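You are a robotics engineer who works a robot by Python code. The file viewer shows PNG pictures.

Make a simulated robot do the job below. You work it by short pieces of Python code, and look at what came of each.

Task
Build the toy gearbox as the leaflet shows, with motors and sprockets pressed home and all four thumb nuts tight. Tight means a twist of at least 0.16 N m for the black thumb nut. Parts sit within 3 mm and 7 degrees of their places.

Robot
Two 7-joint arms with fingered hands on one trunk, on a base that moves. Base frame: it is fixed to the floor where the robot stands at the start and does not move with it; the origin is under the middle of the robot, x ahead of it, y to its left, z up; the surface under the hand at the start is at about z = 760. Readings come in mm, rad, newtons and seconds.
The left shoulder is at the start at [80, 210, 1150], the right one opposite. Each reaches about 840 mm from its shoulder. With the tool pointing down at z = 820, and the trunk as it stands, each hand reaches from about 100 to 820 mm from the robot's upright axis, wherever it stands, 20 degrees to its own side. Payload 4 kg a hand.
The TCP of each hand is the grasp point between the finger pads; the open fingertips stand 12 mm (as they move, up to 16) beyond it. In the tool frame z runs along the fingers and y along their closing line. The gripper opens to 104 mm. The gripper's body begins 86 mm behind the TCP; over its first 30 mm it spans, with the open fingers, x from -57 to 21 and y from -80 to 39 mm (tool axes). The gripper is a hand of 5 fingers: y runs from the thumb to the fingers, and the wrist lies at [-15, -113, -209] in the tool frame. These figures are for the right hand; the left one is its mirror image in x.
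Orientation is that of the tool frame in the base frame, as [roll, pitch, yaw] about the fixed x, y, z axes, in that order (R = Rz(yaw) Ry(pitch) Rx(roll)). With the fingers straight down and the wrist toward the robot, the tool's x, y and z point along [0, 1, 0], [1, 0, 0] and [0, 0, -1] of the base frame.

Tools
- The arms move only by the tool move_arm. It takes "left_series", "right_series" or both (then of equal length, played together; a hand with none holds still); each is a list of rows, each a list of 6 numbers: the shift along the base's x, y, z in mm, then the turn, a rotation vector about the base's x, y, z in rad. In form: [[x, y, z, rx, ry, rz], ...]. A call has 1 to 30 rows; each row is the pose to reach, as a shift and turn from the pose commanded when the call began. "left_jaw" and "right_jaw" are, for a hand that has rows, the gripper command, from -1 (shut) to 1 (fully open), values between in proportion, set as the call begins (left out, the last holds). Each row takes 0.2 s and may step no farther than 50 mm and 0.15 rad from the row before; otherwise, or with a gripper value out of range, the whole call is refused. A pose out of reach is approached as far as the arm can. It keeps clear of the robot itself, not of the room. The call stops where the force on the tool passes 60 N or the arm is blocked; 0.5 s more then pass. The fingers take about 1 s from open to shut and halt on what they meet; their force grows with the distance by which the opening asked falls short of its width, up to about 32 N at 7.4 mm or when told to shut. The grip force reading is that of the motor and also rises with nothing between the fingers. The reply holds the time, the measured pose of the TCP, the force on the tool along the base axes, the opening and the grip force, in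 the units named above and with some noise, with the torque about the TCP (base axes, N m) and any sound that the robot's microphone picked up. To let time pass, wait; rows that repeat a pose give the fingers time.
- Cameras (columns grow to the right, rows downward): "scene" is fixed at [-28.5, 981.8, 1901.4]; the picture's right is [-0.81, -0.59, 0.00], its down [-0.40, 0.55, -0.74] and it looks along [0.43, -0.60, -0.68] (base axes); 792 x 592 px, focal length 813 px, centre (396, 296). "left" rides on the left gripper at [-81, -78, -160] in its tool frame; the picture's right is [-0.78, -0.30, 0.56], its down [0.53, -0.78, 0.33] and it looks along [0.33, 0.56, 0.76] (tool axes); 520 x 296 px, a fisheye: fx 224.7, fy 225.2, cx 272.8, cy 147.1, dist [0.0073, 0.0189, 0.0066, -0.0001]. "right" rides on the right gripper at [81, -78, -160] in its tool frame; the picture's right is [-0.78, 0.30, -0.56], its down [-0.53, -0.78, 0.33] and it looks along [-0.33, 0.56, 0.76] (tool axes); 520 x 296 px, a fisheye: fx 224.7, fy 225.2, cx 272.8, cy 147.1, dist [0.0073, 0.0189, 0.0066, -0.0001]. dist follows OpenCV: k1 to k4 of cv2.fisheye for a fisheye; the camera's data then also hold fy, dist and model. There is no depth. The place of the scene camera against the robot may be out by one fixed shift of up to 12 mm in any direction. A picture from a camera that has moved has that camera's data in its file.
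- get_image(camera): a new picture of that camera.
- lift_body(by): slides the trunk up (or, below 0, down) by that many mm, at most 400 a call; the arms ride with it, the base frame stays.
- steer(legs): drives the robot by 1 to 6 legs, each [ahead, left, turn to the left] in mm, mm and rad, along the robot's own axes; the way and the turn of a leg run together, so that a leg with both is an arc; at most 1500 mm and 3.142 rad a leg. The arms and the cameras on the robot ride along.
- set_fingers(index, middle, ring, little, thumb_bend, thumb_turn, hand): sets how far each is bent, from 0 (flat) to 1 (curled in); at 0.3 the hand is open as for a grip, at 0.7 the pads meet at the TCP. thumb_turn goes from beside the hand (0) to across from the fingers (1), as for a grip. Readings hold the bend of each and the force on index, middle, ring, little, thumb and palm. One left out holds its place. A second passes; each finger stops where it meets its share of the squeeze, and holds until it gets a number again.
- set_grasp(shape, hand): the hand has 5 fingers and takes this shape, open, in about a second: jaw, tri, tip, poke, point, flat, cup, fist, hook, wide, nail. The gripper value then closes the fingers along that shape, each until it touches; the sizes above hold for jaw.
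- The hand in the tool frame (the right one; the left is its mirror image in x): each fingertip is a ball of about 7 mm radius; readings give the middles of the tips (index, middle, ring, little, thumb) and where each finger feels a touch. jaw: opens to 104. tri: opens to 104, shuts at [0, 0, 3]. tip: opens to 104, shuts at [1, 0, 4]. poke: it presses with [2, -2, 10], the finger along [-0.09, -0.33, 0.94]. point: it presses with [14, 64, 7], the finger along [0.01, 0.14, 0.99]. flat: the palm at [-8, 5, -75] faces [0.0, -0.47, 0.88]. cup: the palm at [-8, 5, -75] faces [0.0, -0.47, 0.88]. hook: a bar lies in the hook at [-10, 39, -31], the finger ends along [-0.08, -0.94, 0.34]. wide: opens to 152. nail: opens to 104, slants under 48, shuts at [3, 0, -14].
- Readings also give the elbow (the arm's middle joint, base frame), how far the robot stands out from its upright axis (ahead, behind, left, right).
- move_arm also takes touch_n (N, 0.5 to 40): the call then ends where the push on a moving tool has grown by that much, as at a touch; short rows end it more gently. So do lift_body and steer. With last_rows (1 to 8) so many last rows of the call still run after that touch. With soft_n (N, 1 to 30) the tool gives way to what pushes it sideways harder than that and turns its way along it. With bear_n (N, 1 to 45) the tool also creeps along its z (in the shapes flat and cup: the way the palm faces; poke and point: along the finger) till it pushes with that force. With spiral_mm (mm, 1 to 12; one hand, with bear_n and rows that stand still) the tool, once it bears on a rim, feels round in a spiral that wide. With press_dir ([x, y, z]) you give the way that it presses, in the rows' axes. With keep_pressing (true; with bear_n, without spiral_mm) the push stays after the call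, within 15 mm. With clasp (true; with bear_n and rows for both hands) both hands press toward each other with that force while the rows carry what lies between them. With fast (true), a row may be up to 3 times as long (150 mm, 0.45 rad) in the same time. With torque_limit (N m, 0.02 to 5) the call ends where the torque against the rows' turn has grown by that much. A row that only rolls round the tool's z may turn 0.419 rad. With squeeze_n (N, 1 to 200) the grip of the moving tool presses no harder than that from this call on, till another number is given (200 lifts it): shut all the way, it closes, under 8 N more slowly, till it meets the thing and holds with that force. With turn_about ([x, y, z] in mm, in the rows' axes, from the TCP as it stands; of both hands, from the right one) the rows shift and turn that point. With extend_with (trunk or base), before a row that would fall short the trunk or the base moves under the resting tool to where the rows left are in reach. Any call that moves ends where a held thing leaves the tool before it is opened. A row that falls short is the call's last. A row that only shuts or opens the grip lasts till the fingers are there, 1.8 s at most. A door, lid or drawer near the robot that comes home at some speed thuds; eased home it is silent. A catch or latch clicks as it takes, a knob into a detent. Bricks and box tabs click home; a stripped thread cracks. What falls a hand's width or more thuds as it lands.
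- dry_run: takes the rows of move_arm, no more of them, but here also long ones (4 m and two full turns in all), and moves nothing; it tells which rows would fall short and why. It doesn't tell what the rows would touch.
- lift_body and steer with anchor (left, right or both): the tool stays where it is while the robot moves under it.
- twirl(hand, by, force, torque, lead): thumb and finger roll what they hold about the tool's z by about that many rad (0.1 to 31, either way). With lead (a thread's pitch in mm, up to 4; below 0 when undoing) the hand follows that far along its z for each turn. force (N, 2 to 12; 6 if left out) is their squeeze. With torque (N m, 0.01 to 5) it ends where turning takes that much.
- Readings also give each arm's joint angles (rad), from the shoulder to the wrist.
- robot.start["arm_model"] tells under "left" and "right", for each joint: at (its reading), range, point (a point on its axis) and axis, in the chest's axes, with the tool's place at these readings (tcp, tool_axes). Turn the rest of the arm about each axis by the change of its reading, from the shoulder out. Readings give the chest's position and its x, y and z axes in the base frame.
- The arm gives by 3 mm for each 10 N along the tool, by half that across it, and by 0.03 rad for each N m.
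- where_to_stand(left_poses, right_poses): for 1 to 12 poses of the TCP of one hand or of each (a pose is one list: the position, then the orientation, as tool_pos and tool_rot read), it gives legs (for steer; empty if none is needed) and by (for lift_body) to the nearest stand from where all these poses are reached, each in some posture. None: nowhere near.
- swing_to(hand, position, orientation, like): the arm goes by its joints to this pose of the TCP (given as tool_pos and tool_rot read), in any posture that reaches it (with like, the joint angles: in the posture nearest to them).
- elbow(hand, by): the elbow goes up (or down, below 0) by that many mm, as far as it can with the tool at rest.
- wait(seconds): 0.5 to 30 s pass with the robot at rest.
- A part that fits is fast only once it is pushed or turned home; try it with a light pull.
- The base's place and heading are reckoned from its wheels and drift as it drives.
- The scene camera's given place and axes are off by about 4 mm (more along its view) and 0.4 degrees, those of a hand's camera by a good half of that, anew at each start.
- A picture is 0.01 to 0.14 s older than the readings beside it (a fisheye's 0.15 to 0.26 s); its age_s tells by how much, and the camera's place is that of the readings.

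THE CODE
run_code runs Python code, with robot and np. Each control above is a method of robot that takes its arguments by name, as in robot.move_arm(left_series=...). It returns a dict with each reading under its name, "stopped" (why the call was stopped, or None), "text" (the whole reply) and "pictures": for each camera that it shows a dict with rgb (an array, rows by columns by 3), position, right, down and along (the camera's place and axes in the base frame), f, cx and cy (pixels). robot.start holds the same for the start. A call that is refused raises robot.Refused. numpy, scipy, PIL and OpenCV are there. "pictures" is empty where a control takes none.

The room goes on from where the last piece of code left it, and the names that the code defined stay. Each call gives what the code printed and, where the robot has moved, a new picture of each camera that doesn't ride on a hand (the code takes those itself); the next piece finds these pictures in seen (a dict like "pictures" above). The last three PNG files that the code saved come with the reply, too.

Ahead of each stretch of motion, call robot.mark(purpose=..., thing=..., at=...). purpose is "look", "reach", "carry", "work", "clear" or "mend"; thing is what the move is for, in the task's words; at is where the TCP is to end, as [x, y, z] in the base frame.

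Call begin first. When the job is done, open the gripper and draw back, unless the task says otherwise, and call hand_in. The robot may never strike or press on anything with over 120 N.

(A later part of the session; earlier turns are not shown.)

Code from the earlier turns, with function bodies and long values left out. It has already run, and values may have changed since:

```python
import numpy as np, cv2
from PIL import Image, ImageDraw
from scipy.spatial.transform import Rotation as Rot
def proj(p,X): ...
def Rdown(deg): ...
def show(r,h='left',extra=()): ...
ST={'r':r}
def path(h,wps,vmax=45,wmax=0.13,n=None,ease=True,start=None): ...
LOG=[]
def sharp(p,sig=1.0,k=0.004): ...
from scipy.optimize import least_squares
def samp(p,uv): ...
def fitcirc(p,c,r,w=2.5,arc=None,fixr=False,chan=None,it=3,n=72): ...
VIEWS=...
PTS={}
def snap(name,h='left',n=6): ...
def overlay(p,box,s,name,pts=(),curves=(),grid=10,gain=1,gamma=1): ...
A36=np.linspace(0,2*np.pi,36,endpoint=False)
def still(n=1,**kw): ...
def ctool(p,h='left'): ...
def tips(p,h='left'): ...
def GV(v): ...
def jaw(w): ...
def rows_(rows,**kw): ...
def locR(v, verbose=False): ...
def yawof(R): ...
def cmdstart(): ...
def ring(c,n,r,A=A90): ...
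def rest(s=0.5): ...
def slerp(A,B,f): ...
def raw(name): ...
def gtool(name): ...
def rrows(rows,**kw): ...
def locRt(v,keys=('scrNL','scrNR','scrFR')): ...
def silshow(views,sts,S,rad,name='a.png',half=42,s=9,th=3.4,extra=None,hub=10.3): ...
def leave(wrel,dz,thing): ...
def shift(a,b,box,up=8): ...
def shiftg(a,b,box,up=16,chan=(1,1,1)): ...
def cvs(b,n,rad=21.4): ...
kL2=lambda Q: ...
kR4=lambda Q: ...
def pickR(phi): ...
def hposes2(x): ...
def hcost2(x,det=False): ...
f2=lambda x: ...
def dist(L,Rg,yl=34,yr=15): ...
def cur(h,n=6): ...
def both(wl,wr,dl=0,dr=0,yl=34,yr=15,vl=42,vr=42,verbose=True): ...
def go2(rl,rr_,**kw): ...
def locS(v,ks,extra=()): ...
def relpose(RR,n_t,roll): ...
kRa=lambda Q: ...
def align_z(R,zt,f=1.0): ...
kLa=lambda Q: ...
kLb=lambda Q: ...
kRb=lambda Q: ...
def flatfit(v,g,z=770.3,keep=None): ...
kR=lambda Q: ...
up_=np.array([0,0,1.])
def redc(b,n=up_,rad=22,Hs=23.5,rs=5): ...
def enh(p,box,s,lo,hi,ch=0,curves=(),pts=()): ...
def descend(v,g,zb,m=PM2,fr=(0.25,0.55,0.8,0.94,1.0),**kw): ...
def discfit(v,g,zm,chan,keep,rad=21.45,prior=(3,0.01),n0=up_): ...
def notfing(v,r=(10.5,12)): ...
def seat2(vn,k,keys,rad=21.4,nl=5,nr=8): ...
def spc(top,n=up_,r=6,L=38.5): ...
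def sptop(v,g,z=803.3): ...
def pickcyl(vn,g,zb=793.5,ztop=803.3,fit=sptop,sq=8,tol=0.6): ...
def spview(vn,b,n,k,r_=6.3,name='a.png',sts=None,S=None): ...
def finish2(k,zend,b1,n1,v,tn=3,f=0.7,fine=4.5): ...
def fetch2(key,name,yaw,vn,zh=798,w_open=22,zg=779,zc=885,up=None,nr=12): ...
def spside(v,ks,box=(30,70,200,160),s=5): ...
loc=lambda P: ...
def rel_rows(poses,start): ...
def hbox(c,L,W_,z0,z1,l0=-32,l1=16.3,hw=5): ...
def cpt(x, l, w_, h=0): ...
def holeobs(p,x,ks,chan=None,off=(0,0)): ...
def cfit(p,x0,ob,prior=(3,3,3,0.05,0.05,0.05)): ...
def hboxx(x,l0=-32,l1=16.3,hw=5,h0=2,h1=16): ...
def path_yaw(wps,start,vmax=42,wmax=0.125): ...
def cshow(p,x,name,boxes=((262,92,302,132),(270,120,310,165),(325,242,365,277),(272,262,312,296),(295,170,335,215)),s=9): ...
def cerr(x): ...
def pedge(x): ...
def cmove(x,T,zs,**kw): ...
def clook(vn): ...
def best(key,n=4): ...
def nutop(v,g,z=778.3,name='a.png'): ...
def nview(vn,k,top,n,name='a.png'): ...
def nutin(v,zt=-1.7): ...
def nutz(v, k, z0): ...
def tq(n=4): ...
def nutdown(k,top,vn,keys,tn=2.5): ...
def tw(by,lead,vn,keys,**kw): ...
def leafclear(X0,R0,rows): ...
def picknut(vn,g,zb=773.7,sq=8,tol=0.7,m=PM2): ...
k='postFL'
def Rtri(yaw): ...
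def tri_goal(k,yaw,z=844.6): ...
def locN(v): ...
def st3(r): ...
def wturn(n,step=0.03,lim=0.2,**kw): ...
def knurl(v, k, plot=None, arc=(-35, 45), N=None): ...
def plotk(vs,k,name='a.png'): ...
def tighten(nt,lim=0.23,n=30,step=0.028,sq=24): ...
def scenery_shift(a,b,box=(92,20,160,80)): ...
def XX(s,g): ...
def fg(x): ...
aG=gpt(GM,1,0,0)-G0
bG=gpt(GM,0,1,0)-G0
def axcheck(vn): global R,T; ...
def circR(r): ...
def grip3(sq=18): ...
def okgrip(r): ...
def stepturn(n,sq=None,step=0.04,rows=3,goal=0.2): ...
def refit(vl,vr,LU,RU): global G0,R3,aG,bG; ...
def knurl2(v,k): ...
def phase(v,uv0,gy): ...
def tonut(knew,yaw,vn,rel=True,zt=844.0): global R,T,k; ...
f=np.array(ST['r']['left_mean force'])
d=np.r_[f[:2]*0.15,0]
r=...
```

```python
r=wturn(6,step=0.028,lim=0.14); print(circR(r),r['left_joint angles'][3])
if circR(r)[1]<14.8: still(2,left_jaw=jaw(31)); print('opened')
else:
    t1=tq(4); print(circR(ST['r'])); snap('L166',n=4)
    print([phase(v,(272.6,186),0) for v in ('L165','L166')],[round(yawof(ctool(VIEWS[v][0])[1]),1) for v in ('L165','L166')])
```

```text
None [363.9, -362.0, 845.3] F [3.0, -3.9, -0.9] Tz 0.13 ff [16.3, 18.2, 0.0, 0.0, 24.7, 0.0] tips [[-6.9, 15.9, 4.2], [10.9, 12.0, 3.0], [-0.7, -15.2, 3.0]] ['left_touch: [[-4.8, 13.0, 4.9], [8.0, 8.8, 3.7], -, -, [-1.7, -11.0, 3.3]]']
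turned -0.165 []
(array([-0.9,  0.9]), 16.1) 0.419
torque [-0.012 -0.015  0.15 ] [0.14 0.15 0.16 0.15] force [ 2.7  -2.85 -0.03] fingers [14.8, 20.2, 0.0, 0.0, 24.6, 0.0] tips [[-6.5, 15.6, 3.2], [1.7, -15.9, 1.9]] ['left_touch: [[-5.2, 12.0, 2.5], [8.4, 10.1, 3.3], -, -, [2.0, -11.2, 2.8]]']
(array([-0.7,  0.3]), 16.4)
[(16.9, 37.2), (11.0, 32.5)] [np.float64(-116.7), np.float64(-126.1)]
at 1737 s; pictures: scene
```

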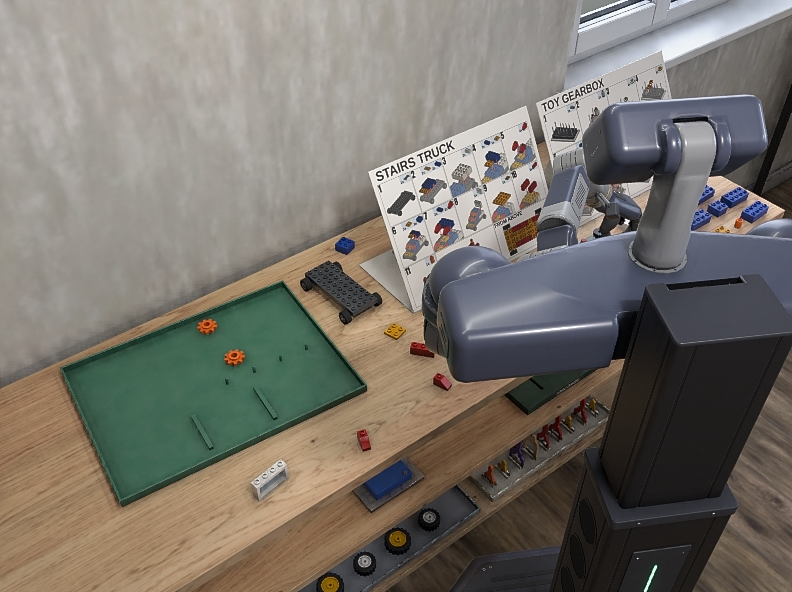

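```python
X,R=cur('left'); y0=yawof(R)
a=np.radians(-67-y0); n=int(np.ceil(a/0.14))+1
rows=[[0]*6,[0]*6]+[[0,0,0,0,0,a*f] for f in (np.cumsum(np.r_[0.6,np.ones(n-2),0.4])/(n-1))]
r=rows_(rows,left_jaw=jaw(31)); r=rest(); st3(r); print(r['left_joint angles']); nt=axcheck('167')
```

```text
None [362.3, -361.9, 845.9] F [-0.4, 0.5, 0.0] Tz -0.01 ff [0.0, 0.0, 0.1, 0.0, 0.0, 0.1] tips [[-7.8, 22.8, 3.3], [9.2, 23.2, 3.6], [0.0, -24.0, 3.2]] []
[-0.976, 1.059, 0.524, 0.775, -0.628, -1.08, 0.264]
L167 delta [0.51 1.11 0.02] {'postNR': [0.0, 0.1], 'scrNR': [-0.0, -0.0]}
[ 361.168 -360.771  844.695] axis in tool [-0.02  0.01  3.3 ] [0.31, -0.21, -0.17]
ball heights [842.3 842.  840.5]
at 1749 s; pictures: scene, a.png
```

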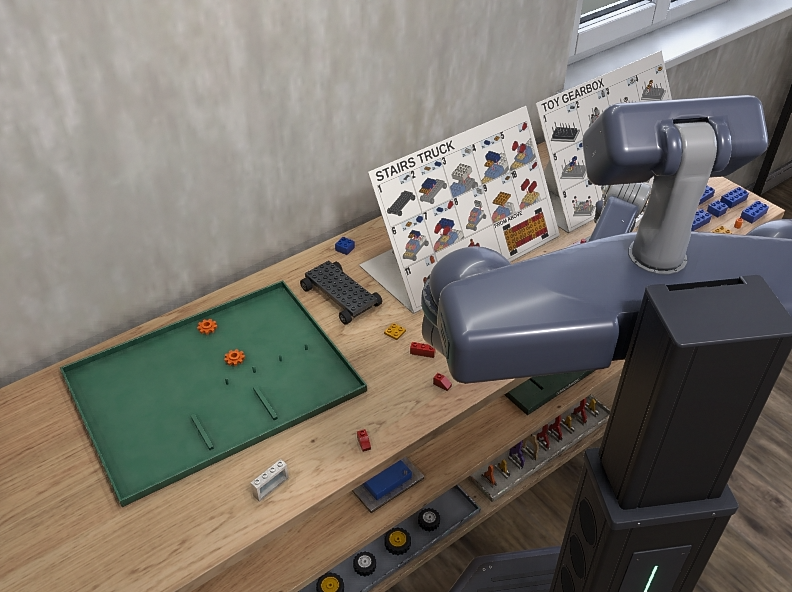

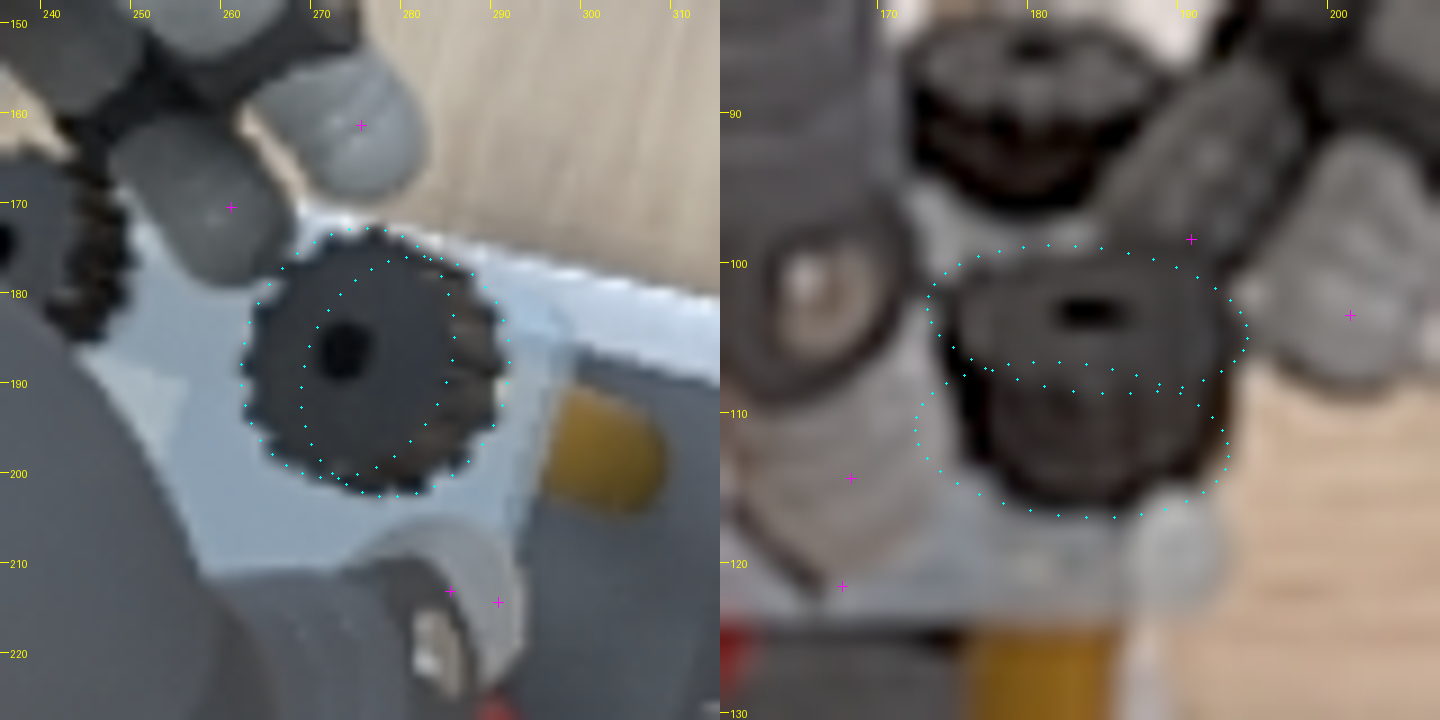

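```python
d=R@np.array([-0.3,0.2,0]); d[2]=-0.7
r=rows_([d*0.3,d*0.7,d],left_jaw=-1,squeeze_n=7); r=rest(); st3(r); print(circR(r),r['left_grip_force'])
if circR(r)[1]>16.4 and r['left_grip_force']>5.5:
    r=still(2,squeeze_n=26); r=rest(); st3(r); print(circR(r))
    for it in range(2):
        if circR(ST['r'])[1]<15.3: print('soft'); break
        r=wturn(11 if it==0 else 8,step=0.028,lim=0.26 if it==0 else 0.12); print(circR(r))
        if circR(r)[1]<14.8: still(2,left_jaw=jaw(31)); print('opened'); break
        t1=tq(4); vn='L168'+'ab'[it]; snap(vn,n=3); print(circR(ST['r']),phase('L167',(272.6,186),0),phase(vn,(272.6,186),0),round(yawof(ctool(VIEWS[vn][0])[1]),1))
        if t1[2]>0.19: break
```

```text
None [362.1, -361.4, 844.6] F [1.4, -0.3, -0.1] Tz 0.0 ff [1.7, 2.8, 0.0, 0.1, 3.7, 0.0] tips [[-8.9, 13.4, 4.3], [8.6, 11.5, 4.1], [-1.3, -13.6, 1.9]] ['left_touch: [[-6.6, 11.1, 3.6], [7.4, 11.6, 3.4], -, -, [-0.6, -10.6, 1.7]]']
(array([-1.4,  0.9]), 14.5) 7.2
at 1754 s; pictures: scene
```

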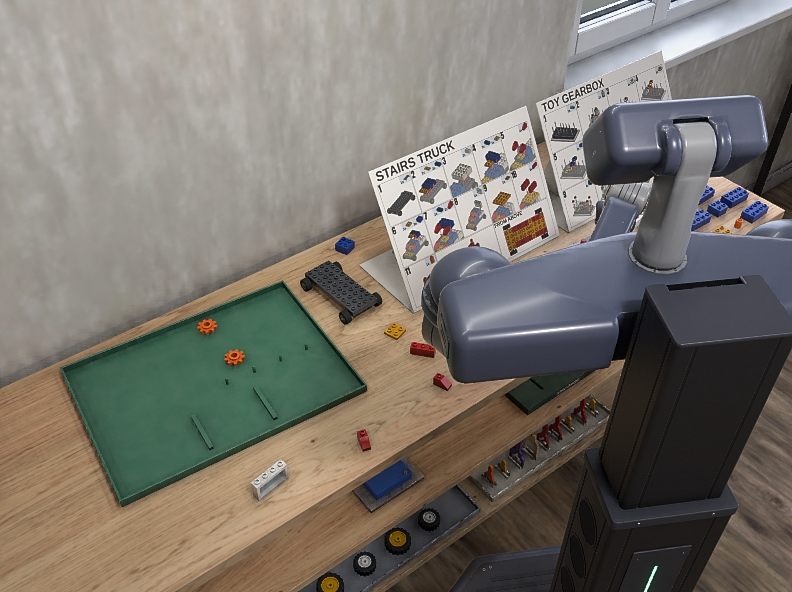

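```python
r=rows_([[0,0,0.4],[0,0,1.3],[0,0,1.3]],left_jaw=jaw(30)); print(r['left_tool_pos'],r['left_gripper_width'])
r=rows_([[0,0,0.05],[0,0,0.1],[0,0,0.15]],left_jaw=-1,squeeze_n=7)
for i in range(2): r=rest(); st3(r); print(circR(r),r['left_grip_force'])
```

```text
[360.5, -363.7, 845.9] 28.8
None [360.3, -364.0, 845.7] F [-1.4, -0.1, -0.7] Tz -0.01 ff [3.5, 2.0, 0.0, 0.0, 5.2, 0.0] tips [[-8.7, 15.9, 5.6], [9.4, 15.9, 4.9], [0.5, -17.1, 3.0]] ['left_touch: [[-6.0, 10.7, 3.4], [6.0, 10.4, 4.0], -, -, [0.1, -11.0, 3.2]]']
(array([0.4, 0.6]), 17.7) 7.2
None [360.4, -364.0, 845.6] F [-0.4, -0.9, 0.4] Tz 0.0 ff [3.9, 2.6, 0.0, 0.0, 5.7, 0.0] tips [[-9.5, 14.6, 4.6], [9.4, 15.9, 4.9], [0.5, -17.1, 3.0]] ['left_touch: [[-6.2, 11.9, 4.2], [5.9, 11.5, 3.2], -, -, [1.1, -12.0, 2.6]]']
(array([1. , 0.5]), 17.6) 7.3
at 1761 s; pictures: scene
```

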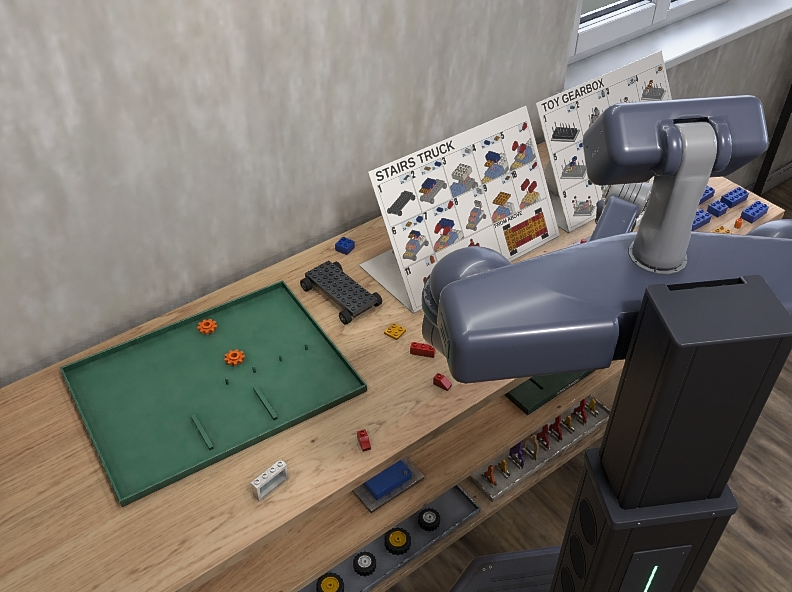

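```python
r=still(2,squeeze_n=24); r=rest(); st3(r); print(circR(r))
for it in range(2):
    if circR(ST['r'])[1]<15.3: print('soft'); break
    r=wturn(11 if it==0 else 8,step=0.028,lim=0.26 if it==0 else 0.12); print(circR(r))
    if circR(r)[1]<14.8: still(2,left_jaw=jaw(31)); print('opened'); break
    t1=tq(4); vn='L168'+'ab'[it]; snap(vn,n=3); print(circR(ST['r']),phase('L167',(272.6,186),0),phase(vn,(272.6,186),0),round(yawof(ctool(VIEWS[vn][0])[1]),1))
    if t1[2]>0.19: break
```

```text
None [360.2, -363.8, 845.6] F [-1.9, -1.5, -0.2] Tz 0.04 ff [10.9, 10.4, 0.0, 0.0, 22.4, 0.0] tips [[-9.7, 14.2, 3.4], [8.1, 15.5, 3.7], [-0.1, -15.9, 2.6]] ['left_touch: [[-7.2, 9.7, 4.3], [7.2, 10.6, 3.6], -, -, [0.3, -10.1, 2.2]]']
(array([0.2, 0.8]), 16.7)
None [361.5, -360.2, 846.8] F [-0.5, -0.4, 0.3] Tz 0.17 ff [14.1, 12.6, 0.0, 0.1, 23.1, 0.1] tips [[-8.7, 14.9, 3.4], [8.8, 14.0, 4.3], [-1.4, -15.6, 2.8]] ['left_touch: [[-7.1, 11.3, 4.3], [5.9, 10.4, 4.3], -, -, [-1.7, -11.1, 2.6]]']
turned -0.297 []
(array([-0.7,  0.7]), 16.3)
torque [-0.03   0.02   0.172] [0.13 0.17 0.2  0.19] force [-0.1  -0.37  0.04] fingers [13.0, 12.2, 0.1, 0.0, 21.2, 0.0] tips [[-8.7, 14.9, 3.4], [1.1, -15.8, 1.7]] ['left_touch: [[-7.0, 11.0, 4.4], [6.2, 10.9, 4.1], -, -, [0.5, -11.3, 2.7]]']
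(array([-0.7,  0.6]), 16.4) (11.9, 33.5) (3.4, 37.0) -84.5
None [363.9, -362.5, 846.1] F [2.5, -2.0, 0.9] Tz 0.19 ff [15.6, 11.3, 0.0, 0.1, 22.6, 0.1] tips [[-8.7, 14.9, 3.4], [10.0, 13.3, 3.1], [-2.4, -16.9, 1.8]] ['left_touch: [[-7.2, 11.5, 4.4], [6.7, 10.1, 3.2], -, -, [-2.2, -11.1, 3.3]]']
turned -0.224 []
(array([-0.6, -0. ]), 17.0)
torque [ 0.003 -0.023  0.205] [0.21 0.22 0.17 0.22] force [ 2.56 -2.18  0.25] fingers [14.1, 14.4, 0.0, 0.1, 21.3, 0.0] tips [[-9.1, 15.0, 4.0], [1.4, -15.7, 2.6]] ['left_touch: [[-5.5, 10.4, 4.1], [5.7, 10.7, 3.7], -, -, [1.1, -11.9, 2.9]]']
(array([-0.1,  0.9]), 16.7) (11.9, 33.5) (19.8, 33.9) -97.3
at 1778 s; pictures: scene
```

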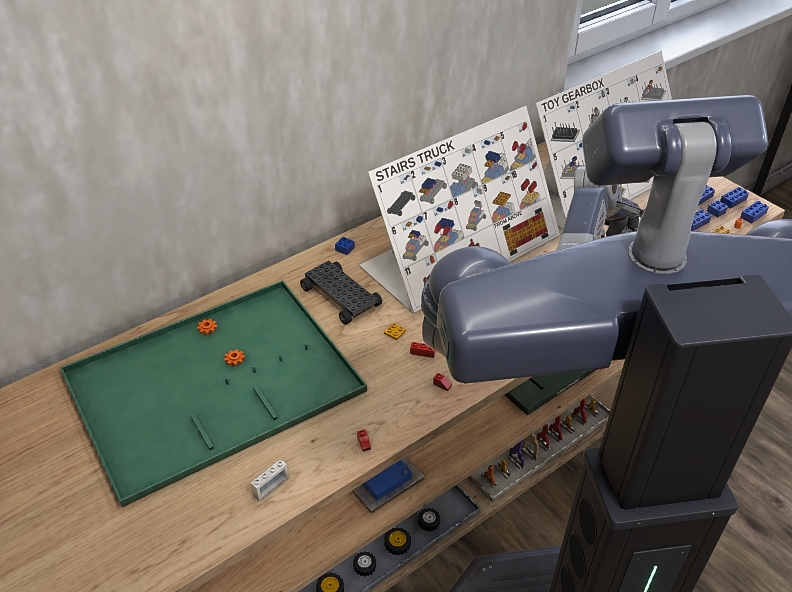

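```python
z0=[x['left_wrist_torque'][2] for x in LOG[-130:] if 'left_finger forces' in x and max(x['left_finger forces'])<0.3 and x['left_grip_force']<1]; print('zero',np.mean(z0).round(4),np.std(z0).round(3),len(z0))
out=[]
for v,(p,h,e) in VIEWS.items():
    if h!='left': continue
    q=raw(v)
    for s in ['sprA','sprB']:
        d=PTS[s]-q['position']
        if d@q['along']<=0: continue
        uv=proj(q,PTS[s])
        if 262<uv[0]<490 and 25<uv[1]<270 and np.linalg.norm(d)<300: out.append((round(float(np.degrees(np.arcsin(-d[2]/np.linalg.norm(d))))),round(float(np.linalg.norm(d))),v,s))
out.sort(); print(out[:14])
sel=[o for o in out if o[2][-1]!='c'][:6]; ims=[]
for _,dd,v,s in sel:
    q=raw(v); c=PTS[s]; u,w=np.round(proj(q,c-[0,0,5])).astype(int)
    ims.append(overlay(q,(u-25,w-25,u+25,w+25),10,None,curves=[ring(c,up_,10.5,A36),ring(np.r_[c[:2],764.5],up_,19,A36)],gamma=0.9))
im=Image.new('RGB',(1500,1000))
for i,x in enumerate(ims): im.paste(x,(500*(i%3),500*(i//3)))
im.save('a.png'); print(sel)
```

```text
zero -0.0 0.021 51
[(37, 287, 'L109c', 'sprB'), (37, 289, 'L109b', 'sprB'), (40, 243, 'L28', 'sprB'), (40, 243, 'L29', 'sprB'), (44, 261, 'L27', 'sprB'), (47, 211, 'L119c', 'sprB'), (47, 212, 'L119b', 'sprB'), (51, 228, 'L119', 'sprB'), (52, 256, 'L106', 'sprA'), (53, 202, 'L89', 'sprB'), (53, 202, 'L90', 'sprB'), (54, 214, 'L109c', 'sprA'), (54, 216, 'L109b', 'sprA'), (57, 222, 'L88', 'sprB')]
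[(37, 289, 'L109b', 'sprB'), (40, 243, 'L28', 'sprB'), (40, 243, 'L29', 'sprB'), (44, 261, 'L27', 'sprB'), (47, 212, 'L119b', 'sprB'), (51, 228, 'L119', 'sprB')]
at 1778 s; pictures: a.png
```

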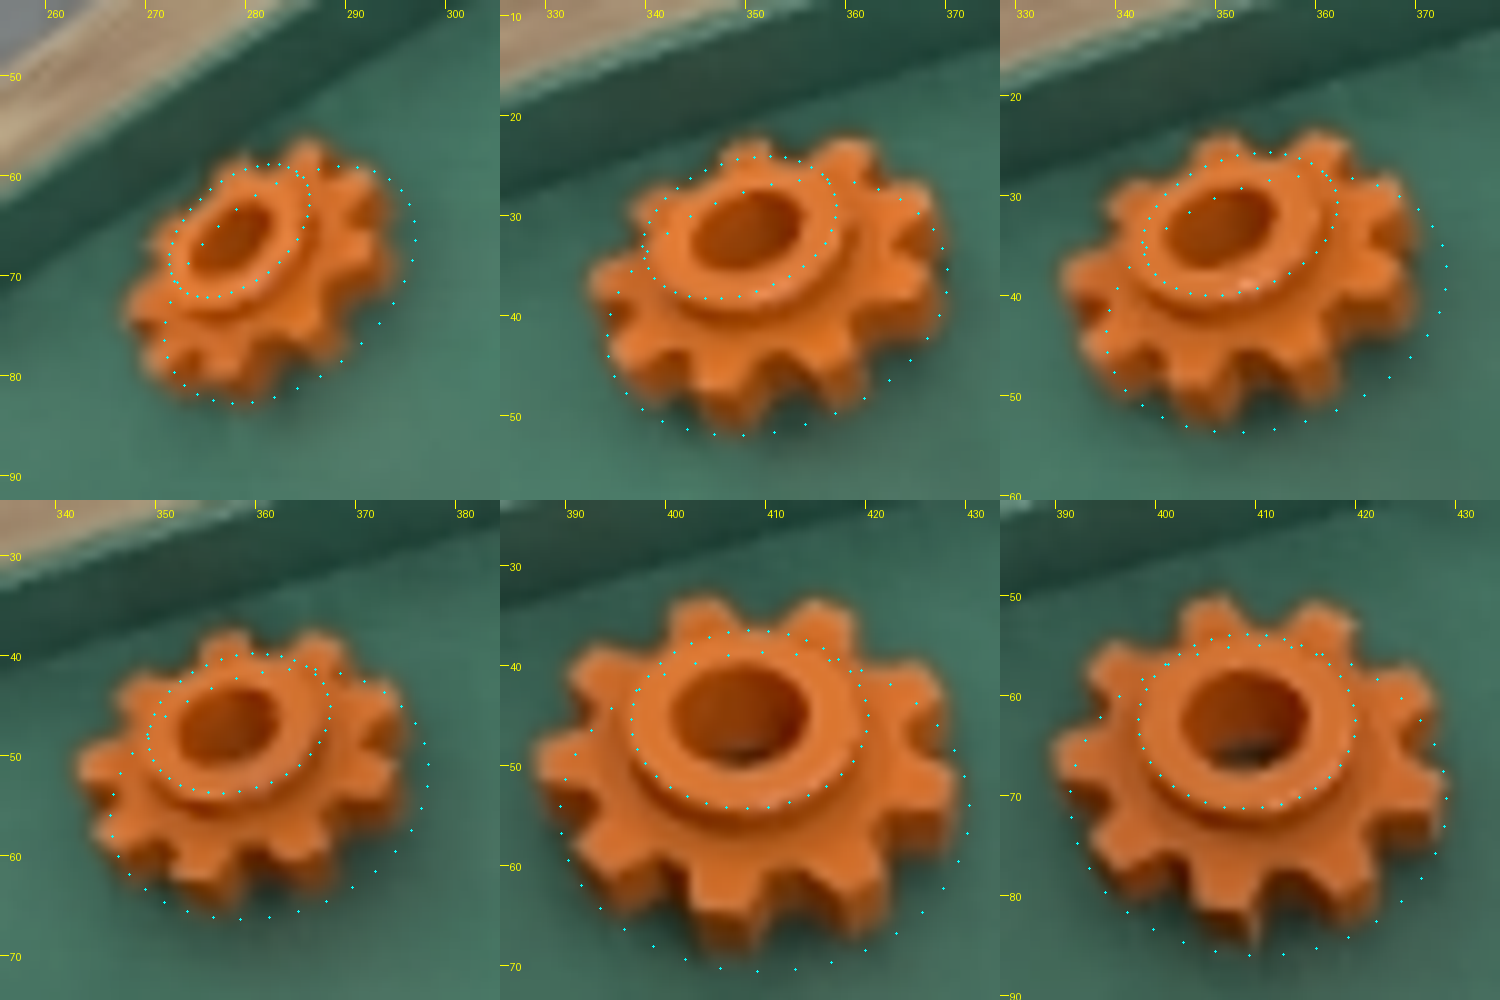

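```python
def sprout(c,z,ph,rt=18.9,rr=14.6,wt=2.5,wr=3.9):
    P=[]
    for i in range(9):
        a=ph+i*2*np.pi/9; u=np.array([np.cos(a),np.sin(a),0]); w=np.array([-np.sin(a),np.cos(a),0]); o=np.r_[c[:2],z]
        q=[o+rr*u*0.965-wr*w,o+rt*u-wt*w,o+rt*u+wt*w,o+rr*u*0.965+wr*w]
        for A,B in zip(q[:-1],q[1:]): P+=[A+(B-A)*f for f in (0,0.33,0.67)]
        P.append(q[-1])
    return np.array(P)
def sprfit(v,g,zt=776.2,mask=None):
    p=raw(v); c,rr,e=fitcirc(p,np.r_[g[:2],zt],6.0,w=2.6,chan=(-1,-1,0)); c,rr,e=fitcirc(p,c,6.0,w=1.5,chan=(-1,-1,0))
    a=np.radians(np.arange(0,360,2.)); U=np.c_[np.cos(a),np.sin(a),0*a]
    I=np.mean([samp(p,proj(p,c+U*r_-[0,0,5.5]))@np.array([1,-0.6,-0.4]) for r_ in (16.5,17.3)],0); ph=np.angle(((I-I.mean())*np.exp(9j*a)).sum())/9
    return c,rr,e,ph
ims=[]
for v,s in (('L119b','sprB'),('L28','sprB'),('L109b','sprA'),('L106','sprA')):
    c,rr,e,ph=sprfit(v,PTS[s]); q=raw(v); print(v,s,c.round(1),round(rr,2),round(e,2),np.degrees(ph).round(1)); u,w=np.round(proj(q,c-[0,0,5])).astype(int)
    ims.append(overlay(q,(u-25,w-25,u+25,w+25),12,None,curves=[ring(c,up_,10.3,A36),sprout(c,c[2]-3,ph),sprout(c,c[2]-9,ph)[[i for i in range(90) if i%10 in (3,6)]]],gamma=0.9))
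im=Image.new('RGB',(1200,1200))
for i,x in enumerate(ims): im.paste(x,(600*(i%2),600*(i//2)))
im.save('a.png')
for s,vs in (('sprA',['L89','L109b','L106','L113','L28','L47']),('sprB',['L119b','L28','L89','L47','L4','L109b'])):
    ob=[(raw(v),*proj(raw(v),sprfit(v,PTS[s])[0])) for v in vs]
    o=least_squares(lambda x:np.concatenate([proj(p,x)-[u,w] for p,u,w in ob]),PTS[s],loss='soft_l1'); print(s,o.x.round(2),o.fun.round(1))
```

```text
L119b sprB [937.8 263.6 776.2] 6.09 0.06 14.5
L28 sprB [935.6 262.9 776.2] 6.0 0.12 14.5
L109b sprA [834.  293.8 776.2] 6.0 0.08 19.5
L106 sprA [833.3 291.5 776.2] 4.96 0.39 18.9
sprA [834.   292.11 774.93] [ 0.   1.9  1.8 -0.7 -0.   0.2 -1.  -2.8 -0.4  0.4  1.6 -2.9]
sprB [937.15 263.25 775.28] [ 0.9  0.9 -0.7  0.1 -0.2  1.3  0.2 -2.4 -0.7 -0.1  1.  -0.6]
at 1778 s; pictures: a.png
```

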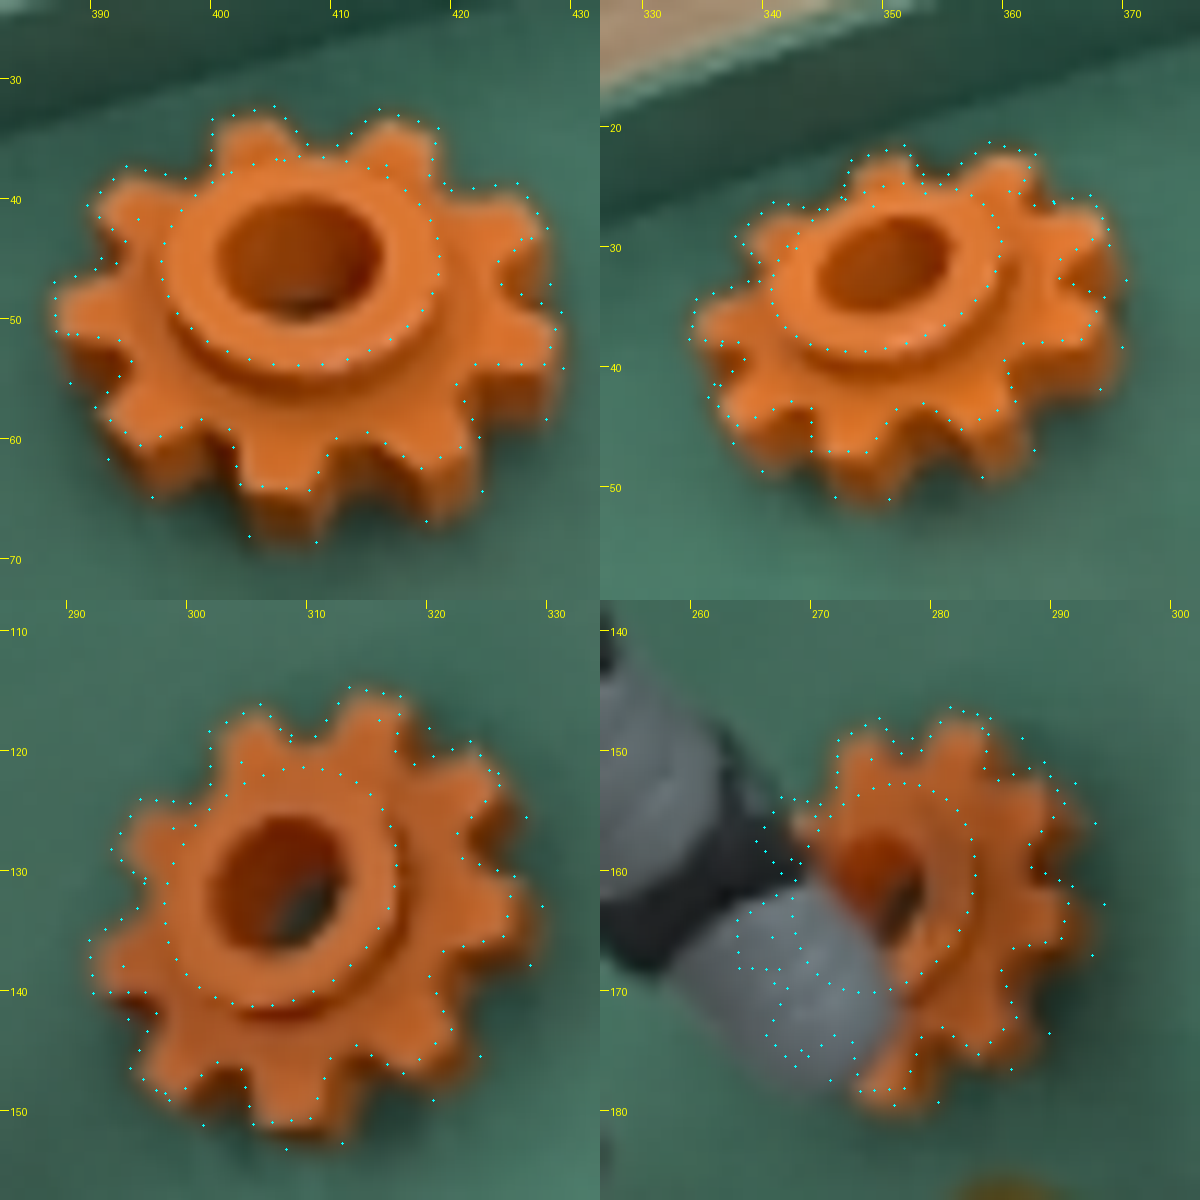

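```python
robot.mark(purpose='clear',thing='thumb nut',at=[370,-340,885])
X,R=cur('left'); rv=Rot.from_matrix(Rdown(yawof(R))@R.T).as_rotvec()
r=rows_([[0]*6,[0]*6,[0,0,6,0,0,0],np.r_[0,0,20,rv*0.4],np.r_[4,10,34,rv*0.8],np.r_[8,22,40,rv]],left_jaw=jaw(31)); st3(r)
robot.mark(purpose='reach',thing='sprocket',at=[834,292,765])
r=robot.set_grasp(shape='nail',hand='left'); ST['r']=r; print(r['left_gripper_width'],np.array(r['left_fingertips'])[[0,4]])
r=still(3,left_jaw=jaw(46)); r=rest(); print(r['left_gripper_width'],np.array(r['left_fingertips']),r['left_bend'])
snap('L169',n=6); snap('R169','right',16); locR('R169'); T,R=locN('L169'); P=T+np.array(r['left_fingertips'])@R.T; print(T,P[[0,4]])
q=sharp(GV('R169'),1.0,0.015); u,v=np.round(proj(q,P[[0,4]].mean(0))).astype(int)
overlay(q,(u-45,v-40,u+45,v+25),12,'b.png',pts=list(P[[0,4]])+[P[0]-[0,0,8],P[4]-[0,0,8]],gamma=0.8)
overlay(GV('L169'),(200,100,380,280),5,'a.png',pts=list(P[[0,4]]),gamma=0.8)
```

```text
None [368.9, -340.1, 886.5] F [0.6, -0.3, -0.3] Tz -0.01 ff [0.0, 0.1, 0.0, 0.0, 0.0, 0.0] tips [[-8.2, 22.9, 4.0], [7.6, 22.7, 3.6], [-0.5, -24.5, 3.0]] []
98.9 [[ -1.2  58.1   3.1]
 [ -0.3 -58.    2. ]]
45.8 [[ -1.   29.4 -13.6]
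 [  8.8  -4.2 -46.8]
 [ 24.7  -7.4 -54.4]
 [ 36.7  -7.4 -62. ]
 [ -1.4 -31.  -15. ]] [0.61, 0.93, 0.95, 0.96, 0.39, 1.0]
L169 delta [ 1.75 -0.07  0.11] {'postNR': [0.1, -0.0], 'scrNR': [-0.1, 0.0]}
[ 367.685 -338.571  886.523] [[ 362.847 -367.537  900.23 ]
 [ 370.451 -307.612  901.416]]
at 1793 s; pictures: scene, b.png, a.png
```

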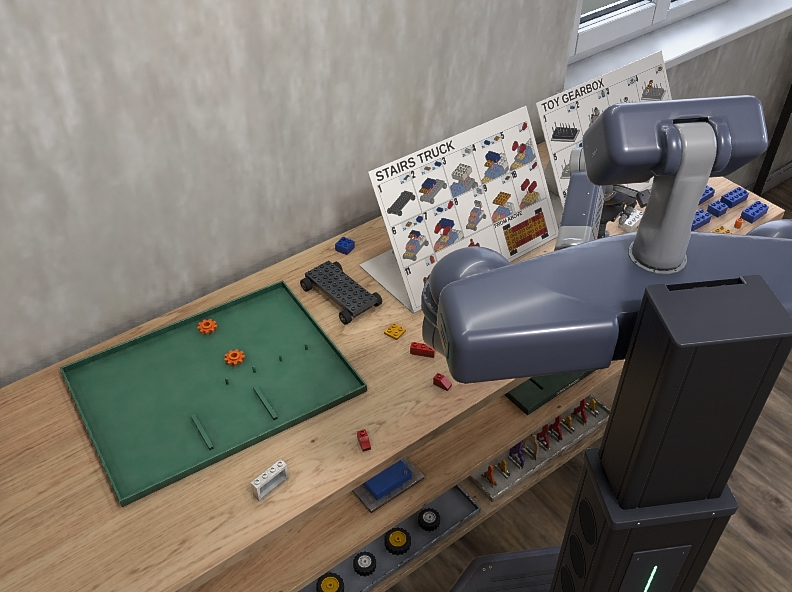

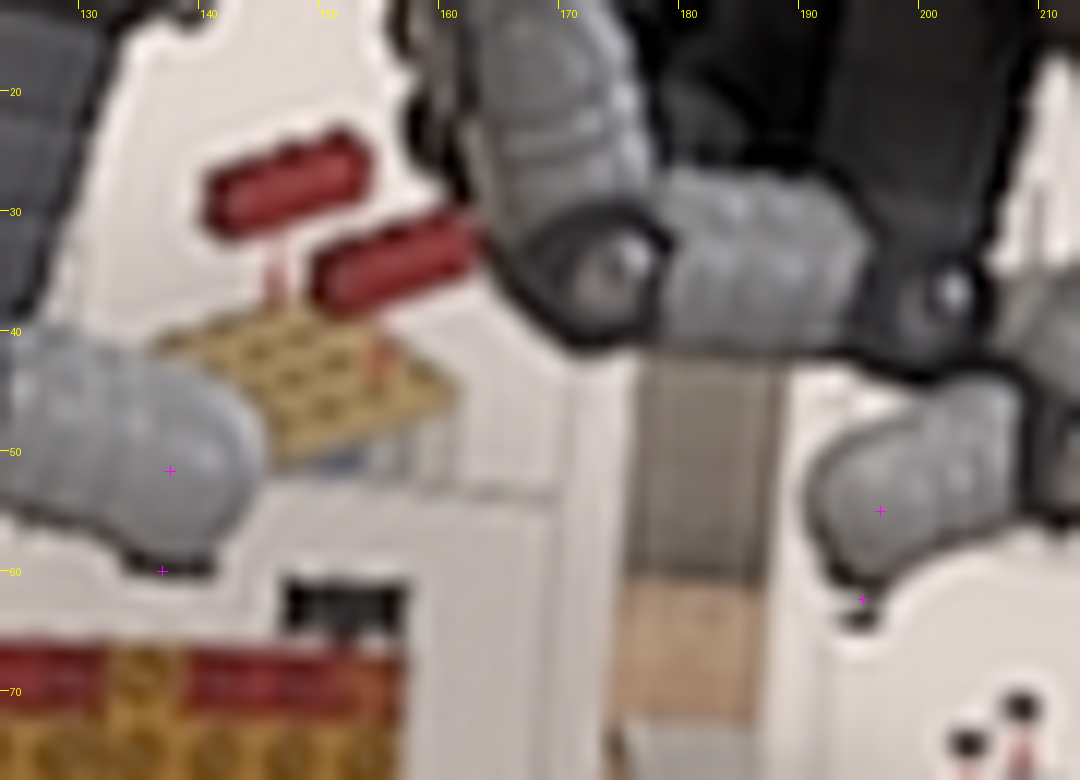

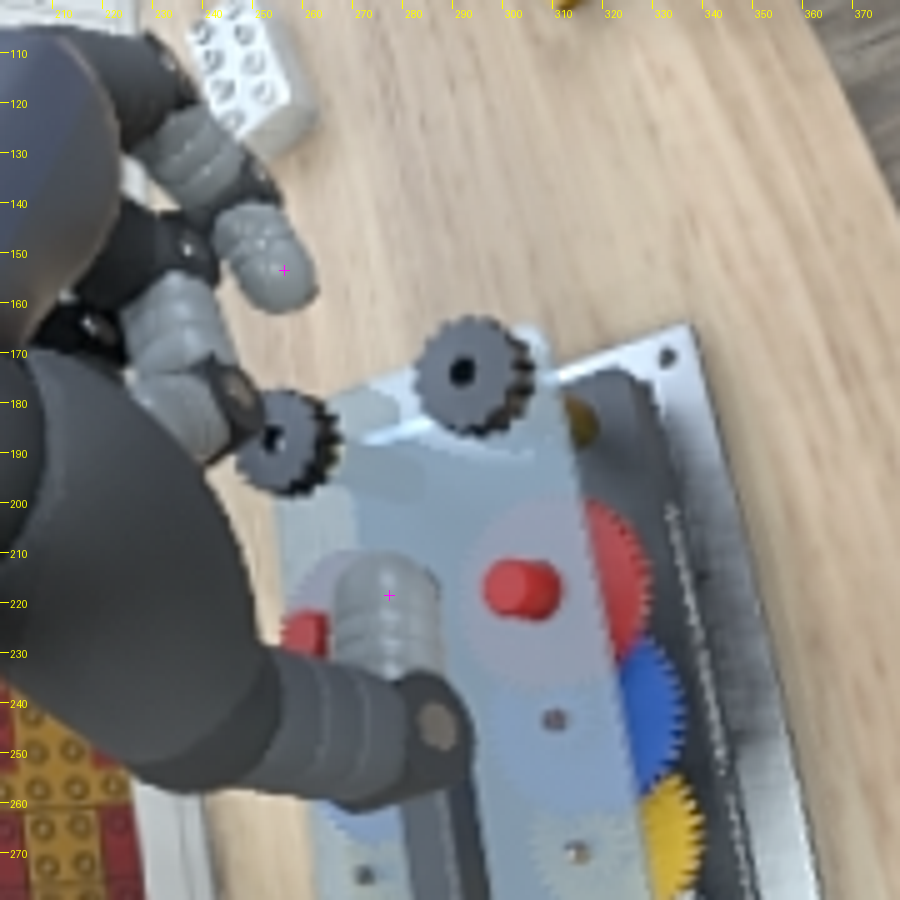

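```python
NM=np.array([-1.2,-0.8,-14.3])
robot.mark(purpose='reach',thing='sprocket',at=[834,292,759])
X0,R0=cmdstart(); Re=Rdown(-20.5); Xe=np.array([834,292.3,792.])-Re@NM
M=np.array([606,35,884.]); d=(Xe-M)[:2]; d/=np.linalg.norm(d)
w=[(np.r_[(X0+90*bG+25*aG)[:2],886],Rdown(-82)),(M,Rdown(-40)),(np.r_[Xe[:2]-d*95,855],Rdown(-25)),(np.r_[Xe[:2]-d*10,Xe[2]+28],Re),(Xe,Re)]
rows=path('left',w,start=(X0,R0),vmax=46)
print(len(rows),leafclear(X0,R0,rows)); t=robot.dry_run(left_series=rows.tolist())['text']; print(t[:60])
wr=[np.linalg.norm(X0+w_[:3]+Rot.from_rotvec(w_[3:]).as_matrix()@R0@np.array([15,-113,-209])-[335,293,1148]) for w_ in rows]; print(min(wr))
if t.startswith('every row') and min(wr)>250:
    rows_(rows); r=rest(); show(r,extra=('fingertips','joint angles'))
    snap('L170',n=6)
def sprsee(v,g,zt=776.3,name='a.png'):
    p=raw(v); c,rr,e,ph=sprfit(v,g,zt); X,R=ctool(VIEWS[v][0]); print('bore',c.round(2),round(rr,2),round(e,2),'teeth',np.degrees(ph).round(1),'yaw',round(yawof(R),1),'in tool',(R.T@(c-X)).round(2))
    u,w=np.round(proj(p,c-[0,0,4])).astype(int)
    if name: overlay(p,(u-45,w-45,u+45,w+45),9,name,curves=[ring(c,up_,10.3,A36),ring(c,up_,6,A36),sprout(c,c[2]-3.2,ph,rt=18.5)],pts=list(tips(VIEWS[v][0])[[0,4]]),gamma=0.85)
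    return c,ph
g,ph=sprsee('L170',PTS['sprA'])
```

```text
20 [170. 157. 145. 134. 125. 115. 105.  95.  84.  71. 231. 999. 999. 999. 999. 999. 999. 999. 999. 999.]
every row is in reach
left fingertips at the last pose, as n
265.17218701100876
stopped: None t 1802.8
  tool_pos [834.3, 292.7, 774.2];  tool_rot [-3.136, 0.0, 1.205];  force [-0.2, -0.1, 0.1];  wrist_torque [-0.03, 0.0, 0.0];  gripper_width 45.8;  grip_force 0.1;  finger forces [0.0, 0.0, 0.0, 0.0, 0.0, 0.0];  elbow [495.2, 177.2, 914.8];  fingertips [[-1.0, 29.4, -13.6], [8.8, -4.2, -46.8], [24.7, -7.4, -54.4], [36.7, -7.4, -62.0], [-1.4, -31.0, -15.0]];  joint angles [0.265, 0.738, 1.103, 1.417, -0.141, -1.37, -0.948];
bore [834.3  292.24 776.3 ] 6.02 0.07 teeth 19.6 yaw -20.8 in tool [-0.4   0.06 -1.87]
at 1805 s; pictures: scene, a.png
```

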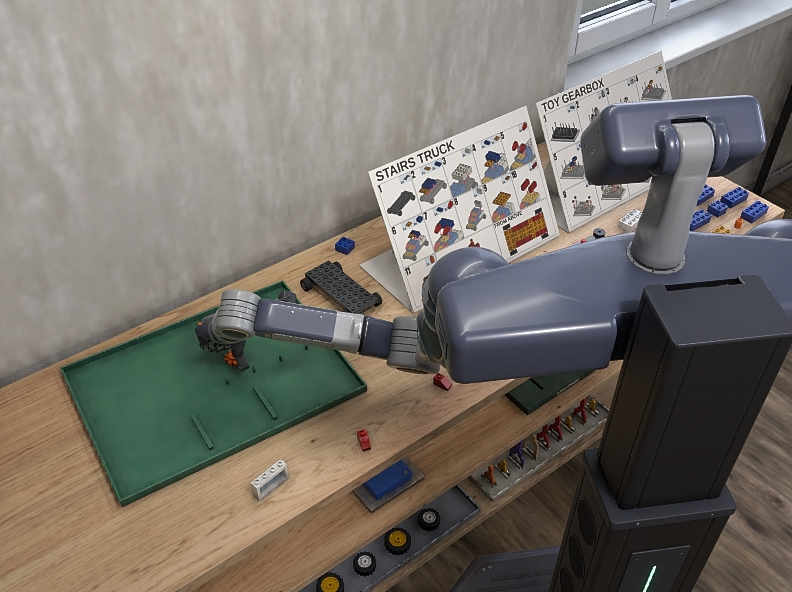

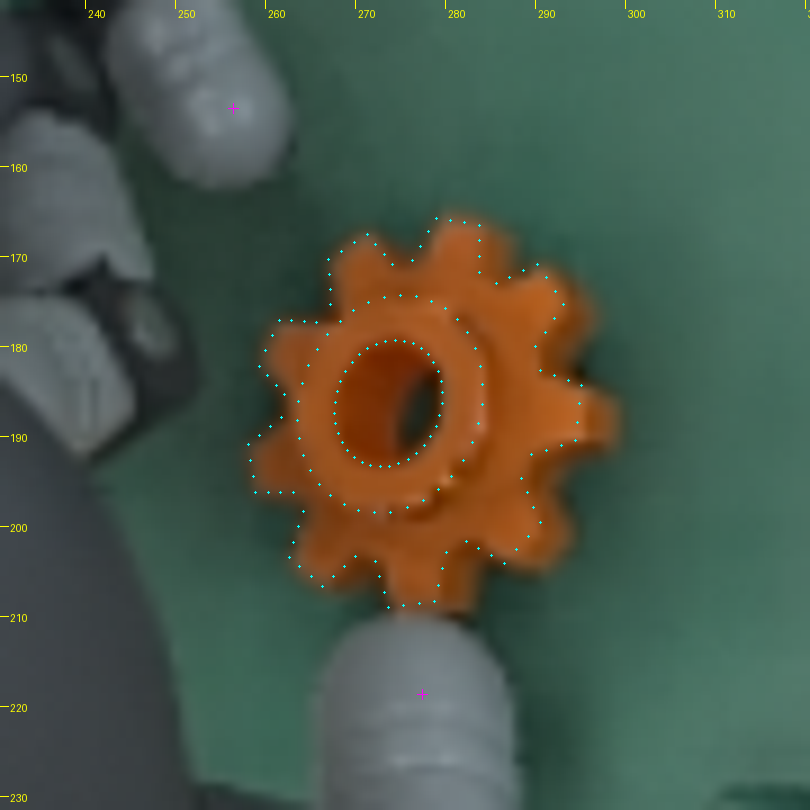

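```python
X,R=ctool(L170); d=R@np.array([1.0,1.0,0])
r=rows_([[d[0]*a,d[1]*a,-z] for a,z in ((0.6,4),(1,8),(1,11),(1,13),(1,14.5),(1,15.7),(1,16.9),(1,18.1),(1,19.3))],touch_n=2.5); print(r['stopped']); r=rest(); st3(r); print(r['left_mean force'],r['left_elbow'])
snap('L171',n=5); g,ph=sprsee('L171',g,775.5); print(ctool(L171)[0])
```

```text
stopped in row 9 (left hand): the force on the tool changed by as much as was asked; the commanded pose now lies on the row's line, as far along as the tool got
None [838.0, 293.8, 757.9] F [-1.1, -0.6, 0.6] Tz -0.03 ff [0.7, 0.0, 0.0, 0.0, 0.1, 0.0] tips [[-1.2, 30.6, -14.0], [8.8, -4.2, -46.8], [-1.4, -31.0, -15.0]] ['left_touch: [[-3.7, 27.8, -6.0], -, -, -, -]']
[0.2, -0.2, 0.9] [491.5, 181.9, 910.7]
bore [835.29 291.8  775.5 ] 6.07 0.06 teeth 19.5 yaw -20.9 in tool [ -1.94  -2.52 -17.14]
[838.308 292.77  758.353]
at 1813 s; pictures: scene, a.png
```

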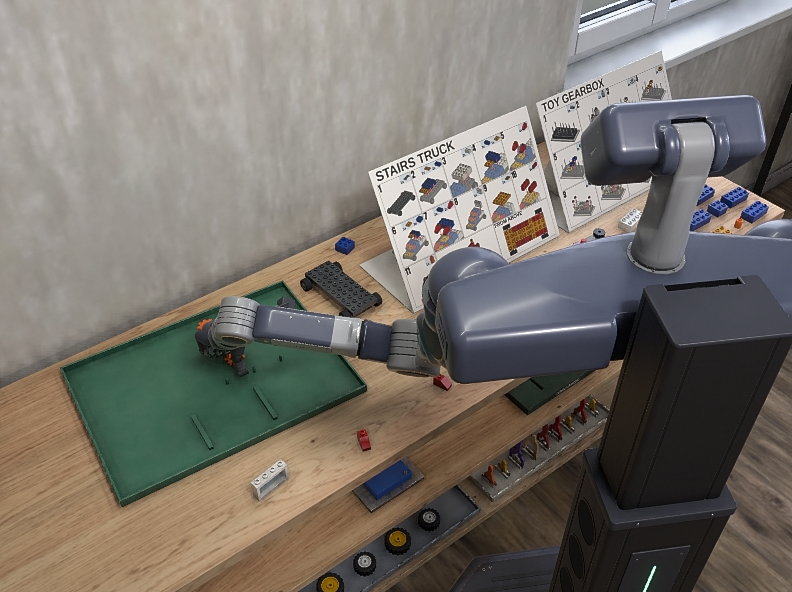

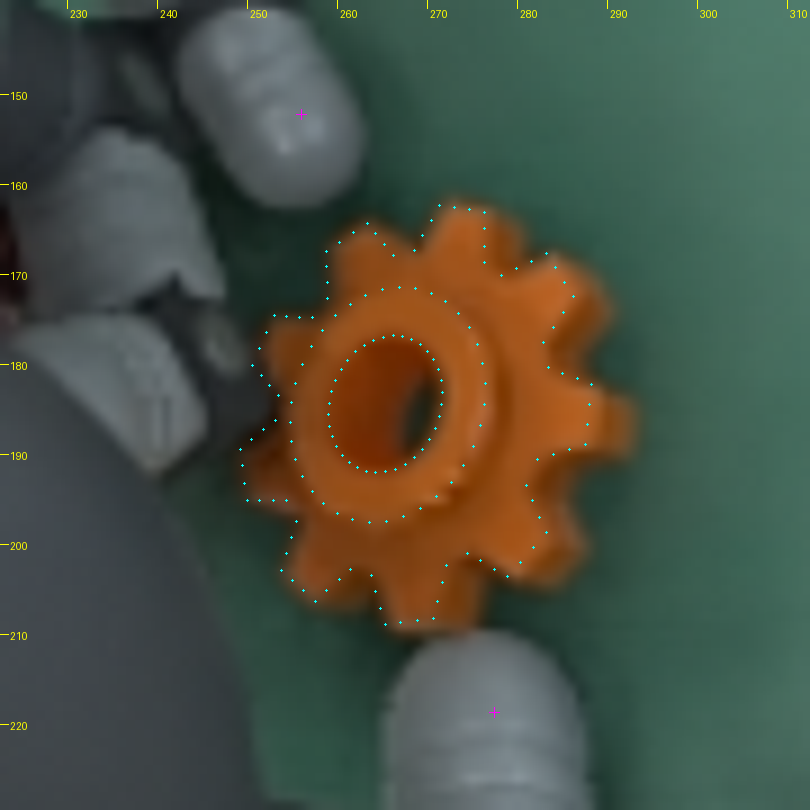

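```python
X,R=ctool(L171); d=R@np.array([-0.5,-1.5,0]); d[2]=0
r=rows_([d,d]); r=still(3,left_jaw=-1,squeeze_n=5,bear_n=3); st3(r); print(r['left_grip_force'],r['left_gripper_width']); r=rest(); st3(r); print(r['left_grip_force'],r['left_mean force'])
snap('L172',n=4); X,R=ctool(L172); g,ph=sprsee('L172',g,X[2]+16.6)
```

```text
None [835.6, 294.9, 757.4] F [-0.5, -0.2, 2.8] Tz 0.05 ff [7.6, 0.1, 0.0, 0.0, 5.8, 0.0] tips [[-2.9, 21.3, -14.2], [9.2, -2.5, -56.3], [-2.1, -23.8, -16.0]] ['left_touch: [[-3.4, 15.5, -13.5], -, -, -, [-1.6, -18.3, -14.4]]']
5.1 30.5
None [835.6, 294.9, 757.4] F [0.8, -0.2, 2.8] Tz -0.02 ff [7.7, 0.0, 0.0, 0.1, 5.8, 0.0] tips [[-2.9, 21.3, -14.2], [9.4, -2.6, -56.6], [-2.1, -23.8, -16.0]] ['left_touch: [[-4.3, 16.9, -13.6], -, -, -, [-2.1, -17.5, -14.9]]']
5.3 [-0.08, 0.14, 2.67]
bore [835.86 292.46 773.47] 6.15 0.08 teeth 17.3 yaw -20.9 in tool [ -0.78  -0.21 -16.6 ]
at 1820 s; pictures: scene, a.png
```

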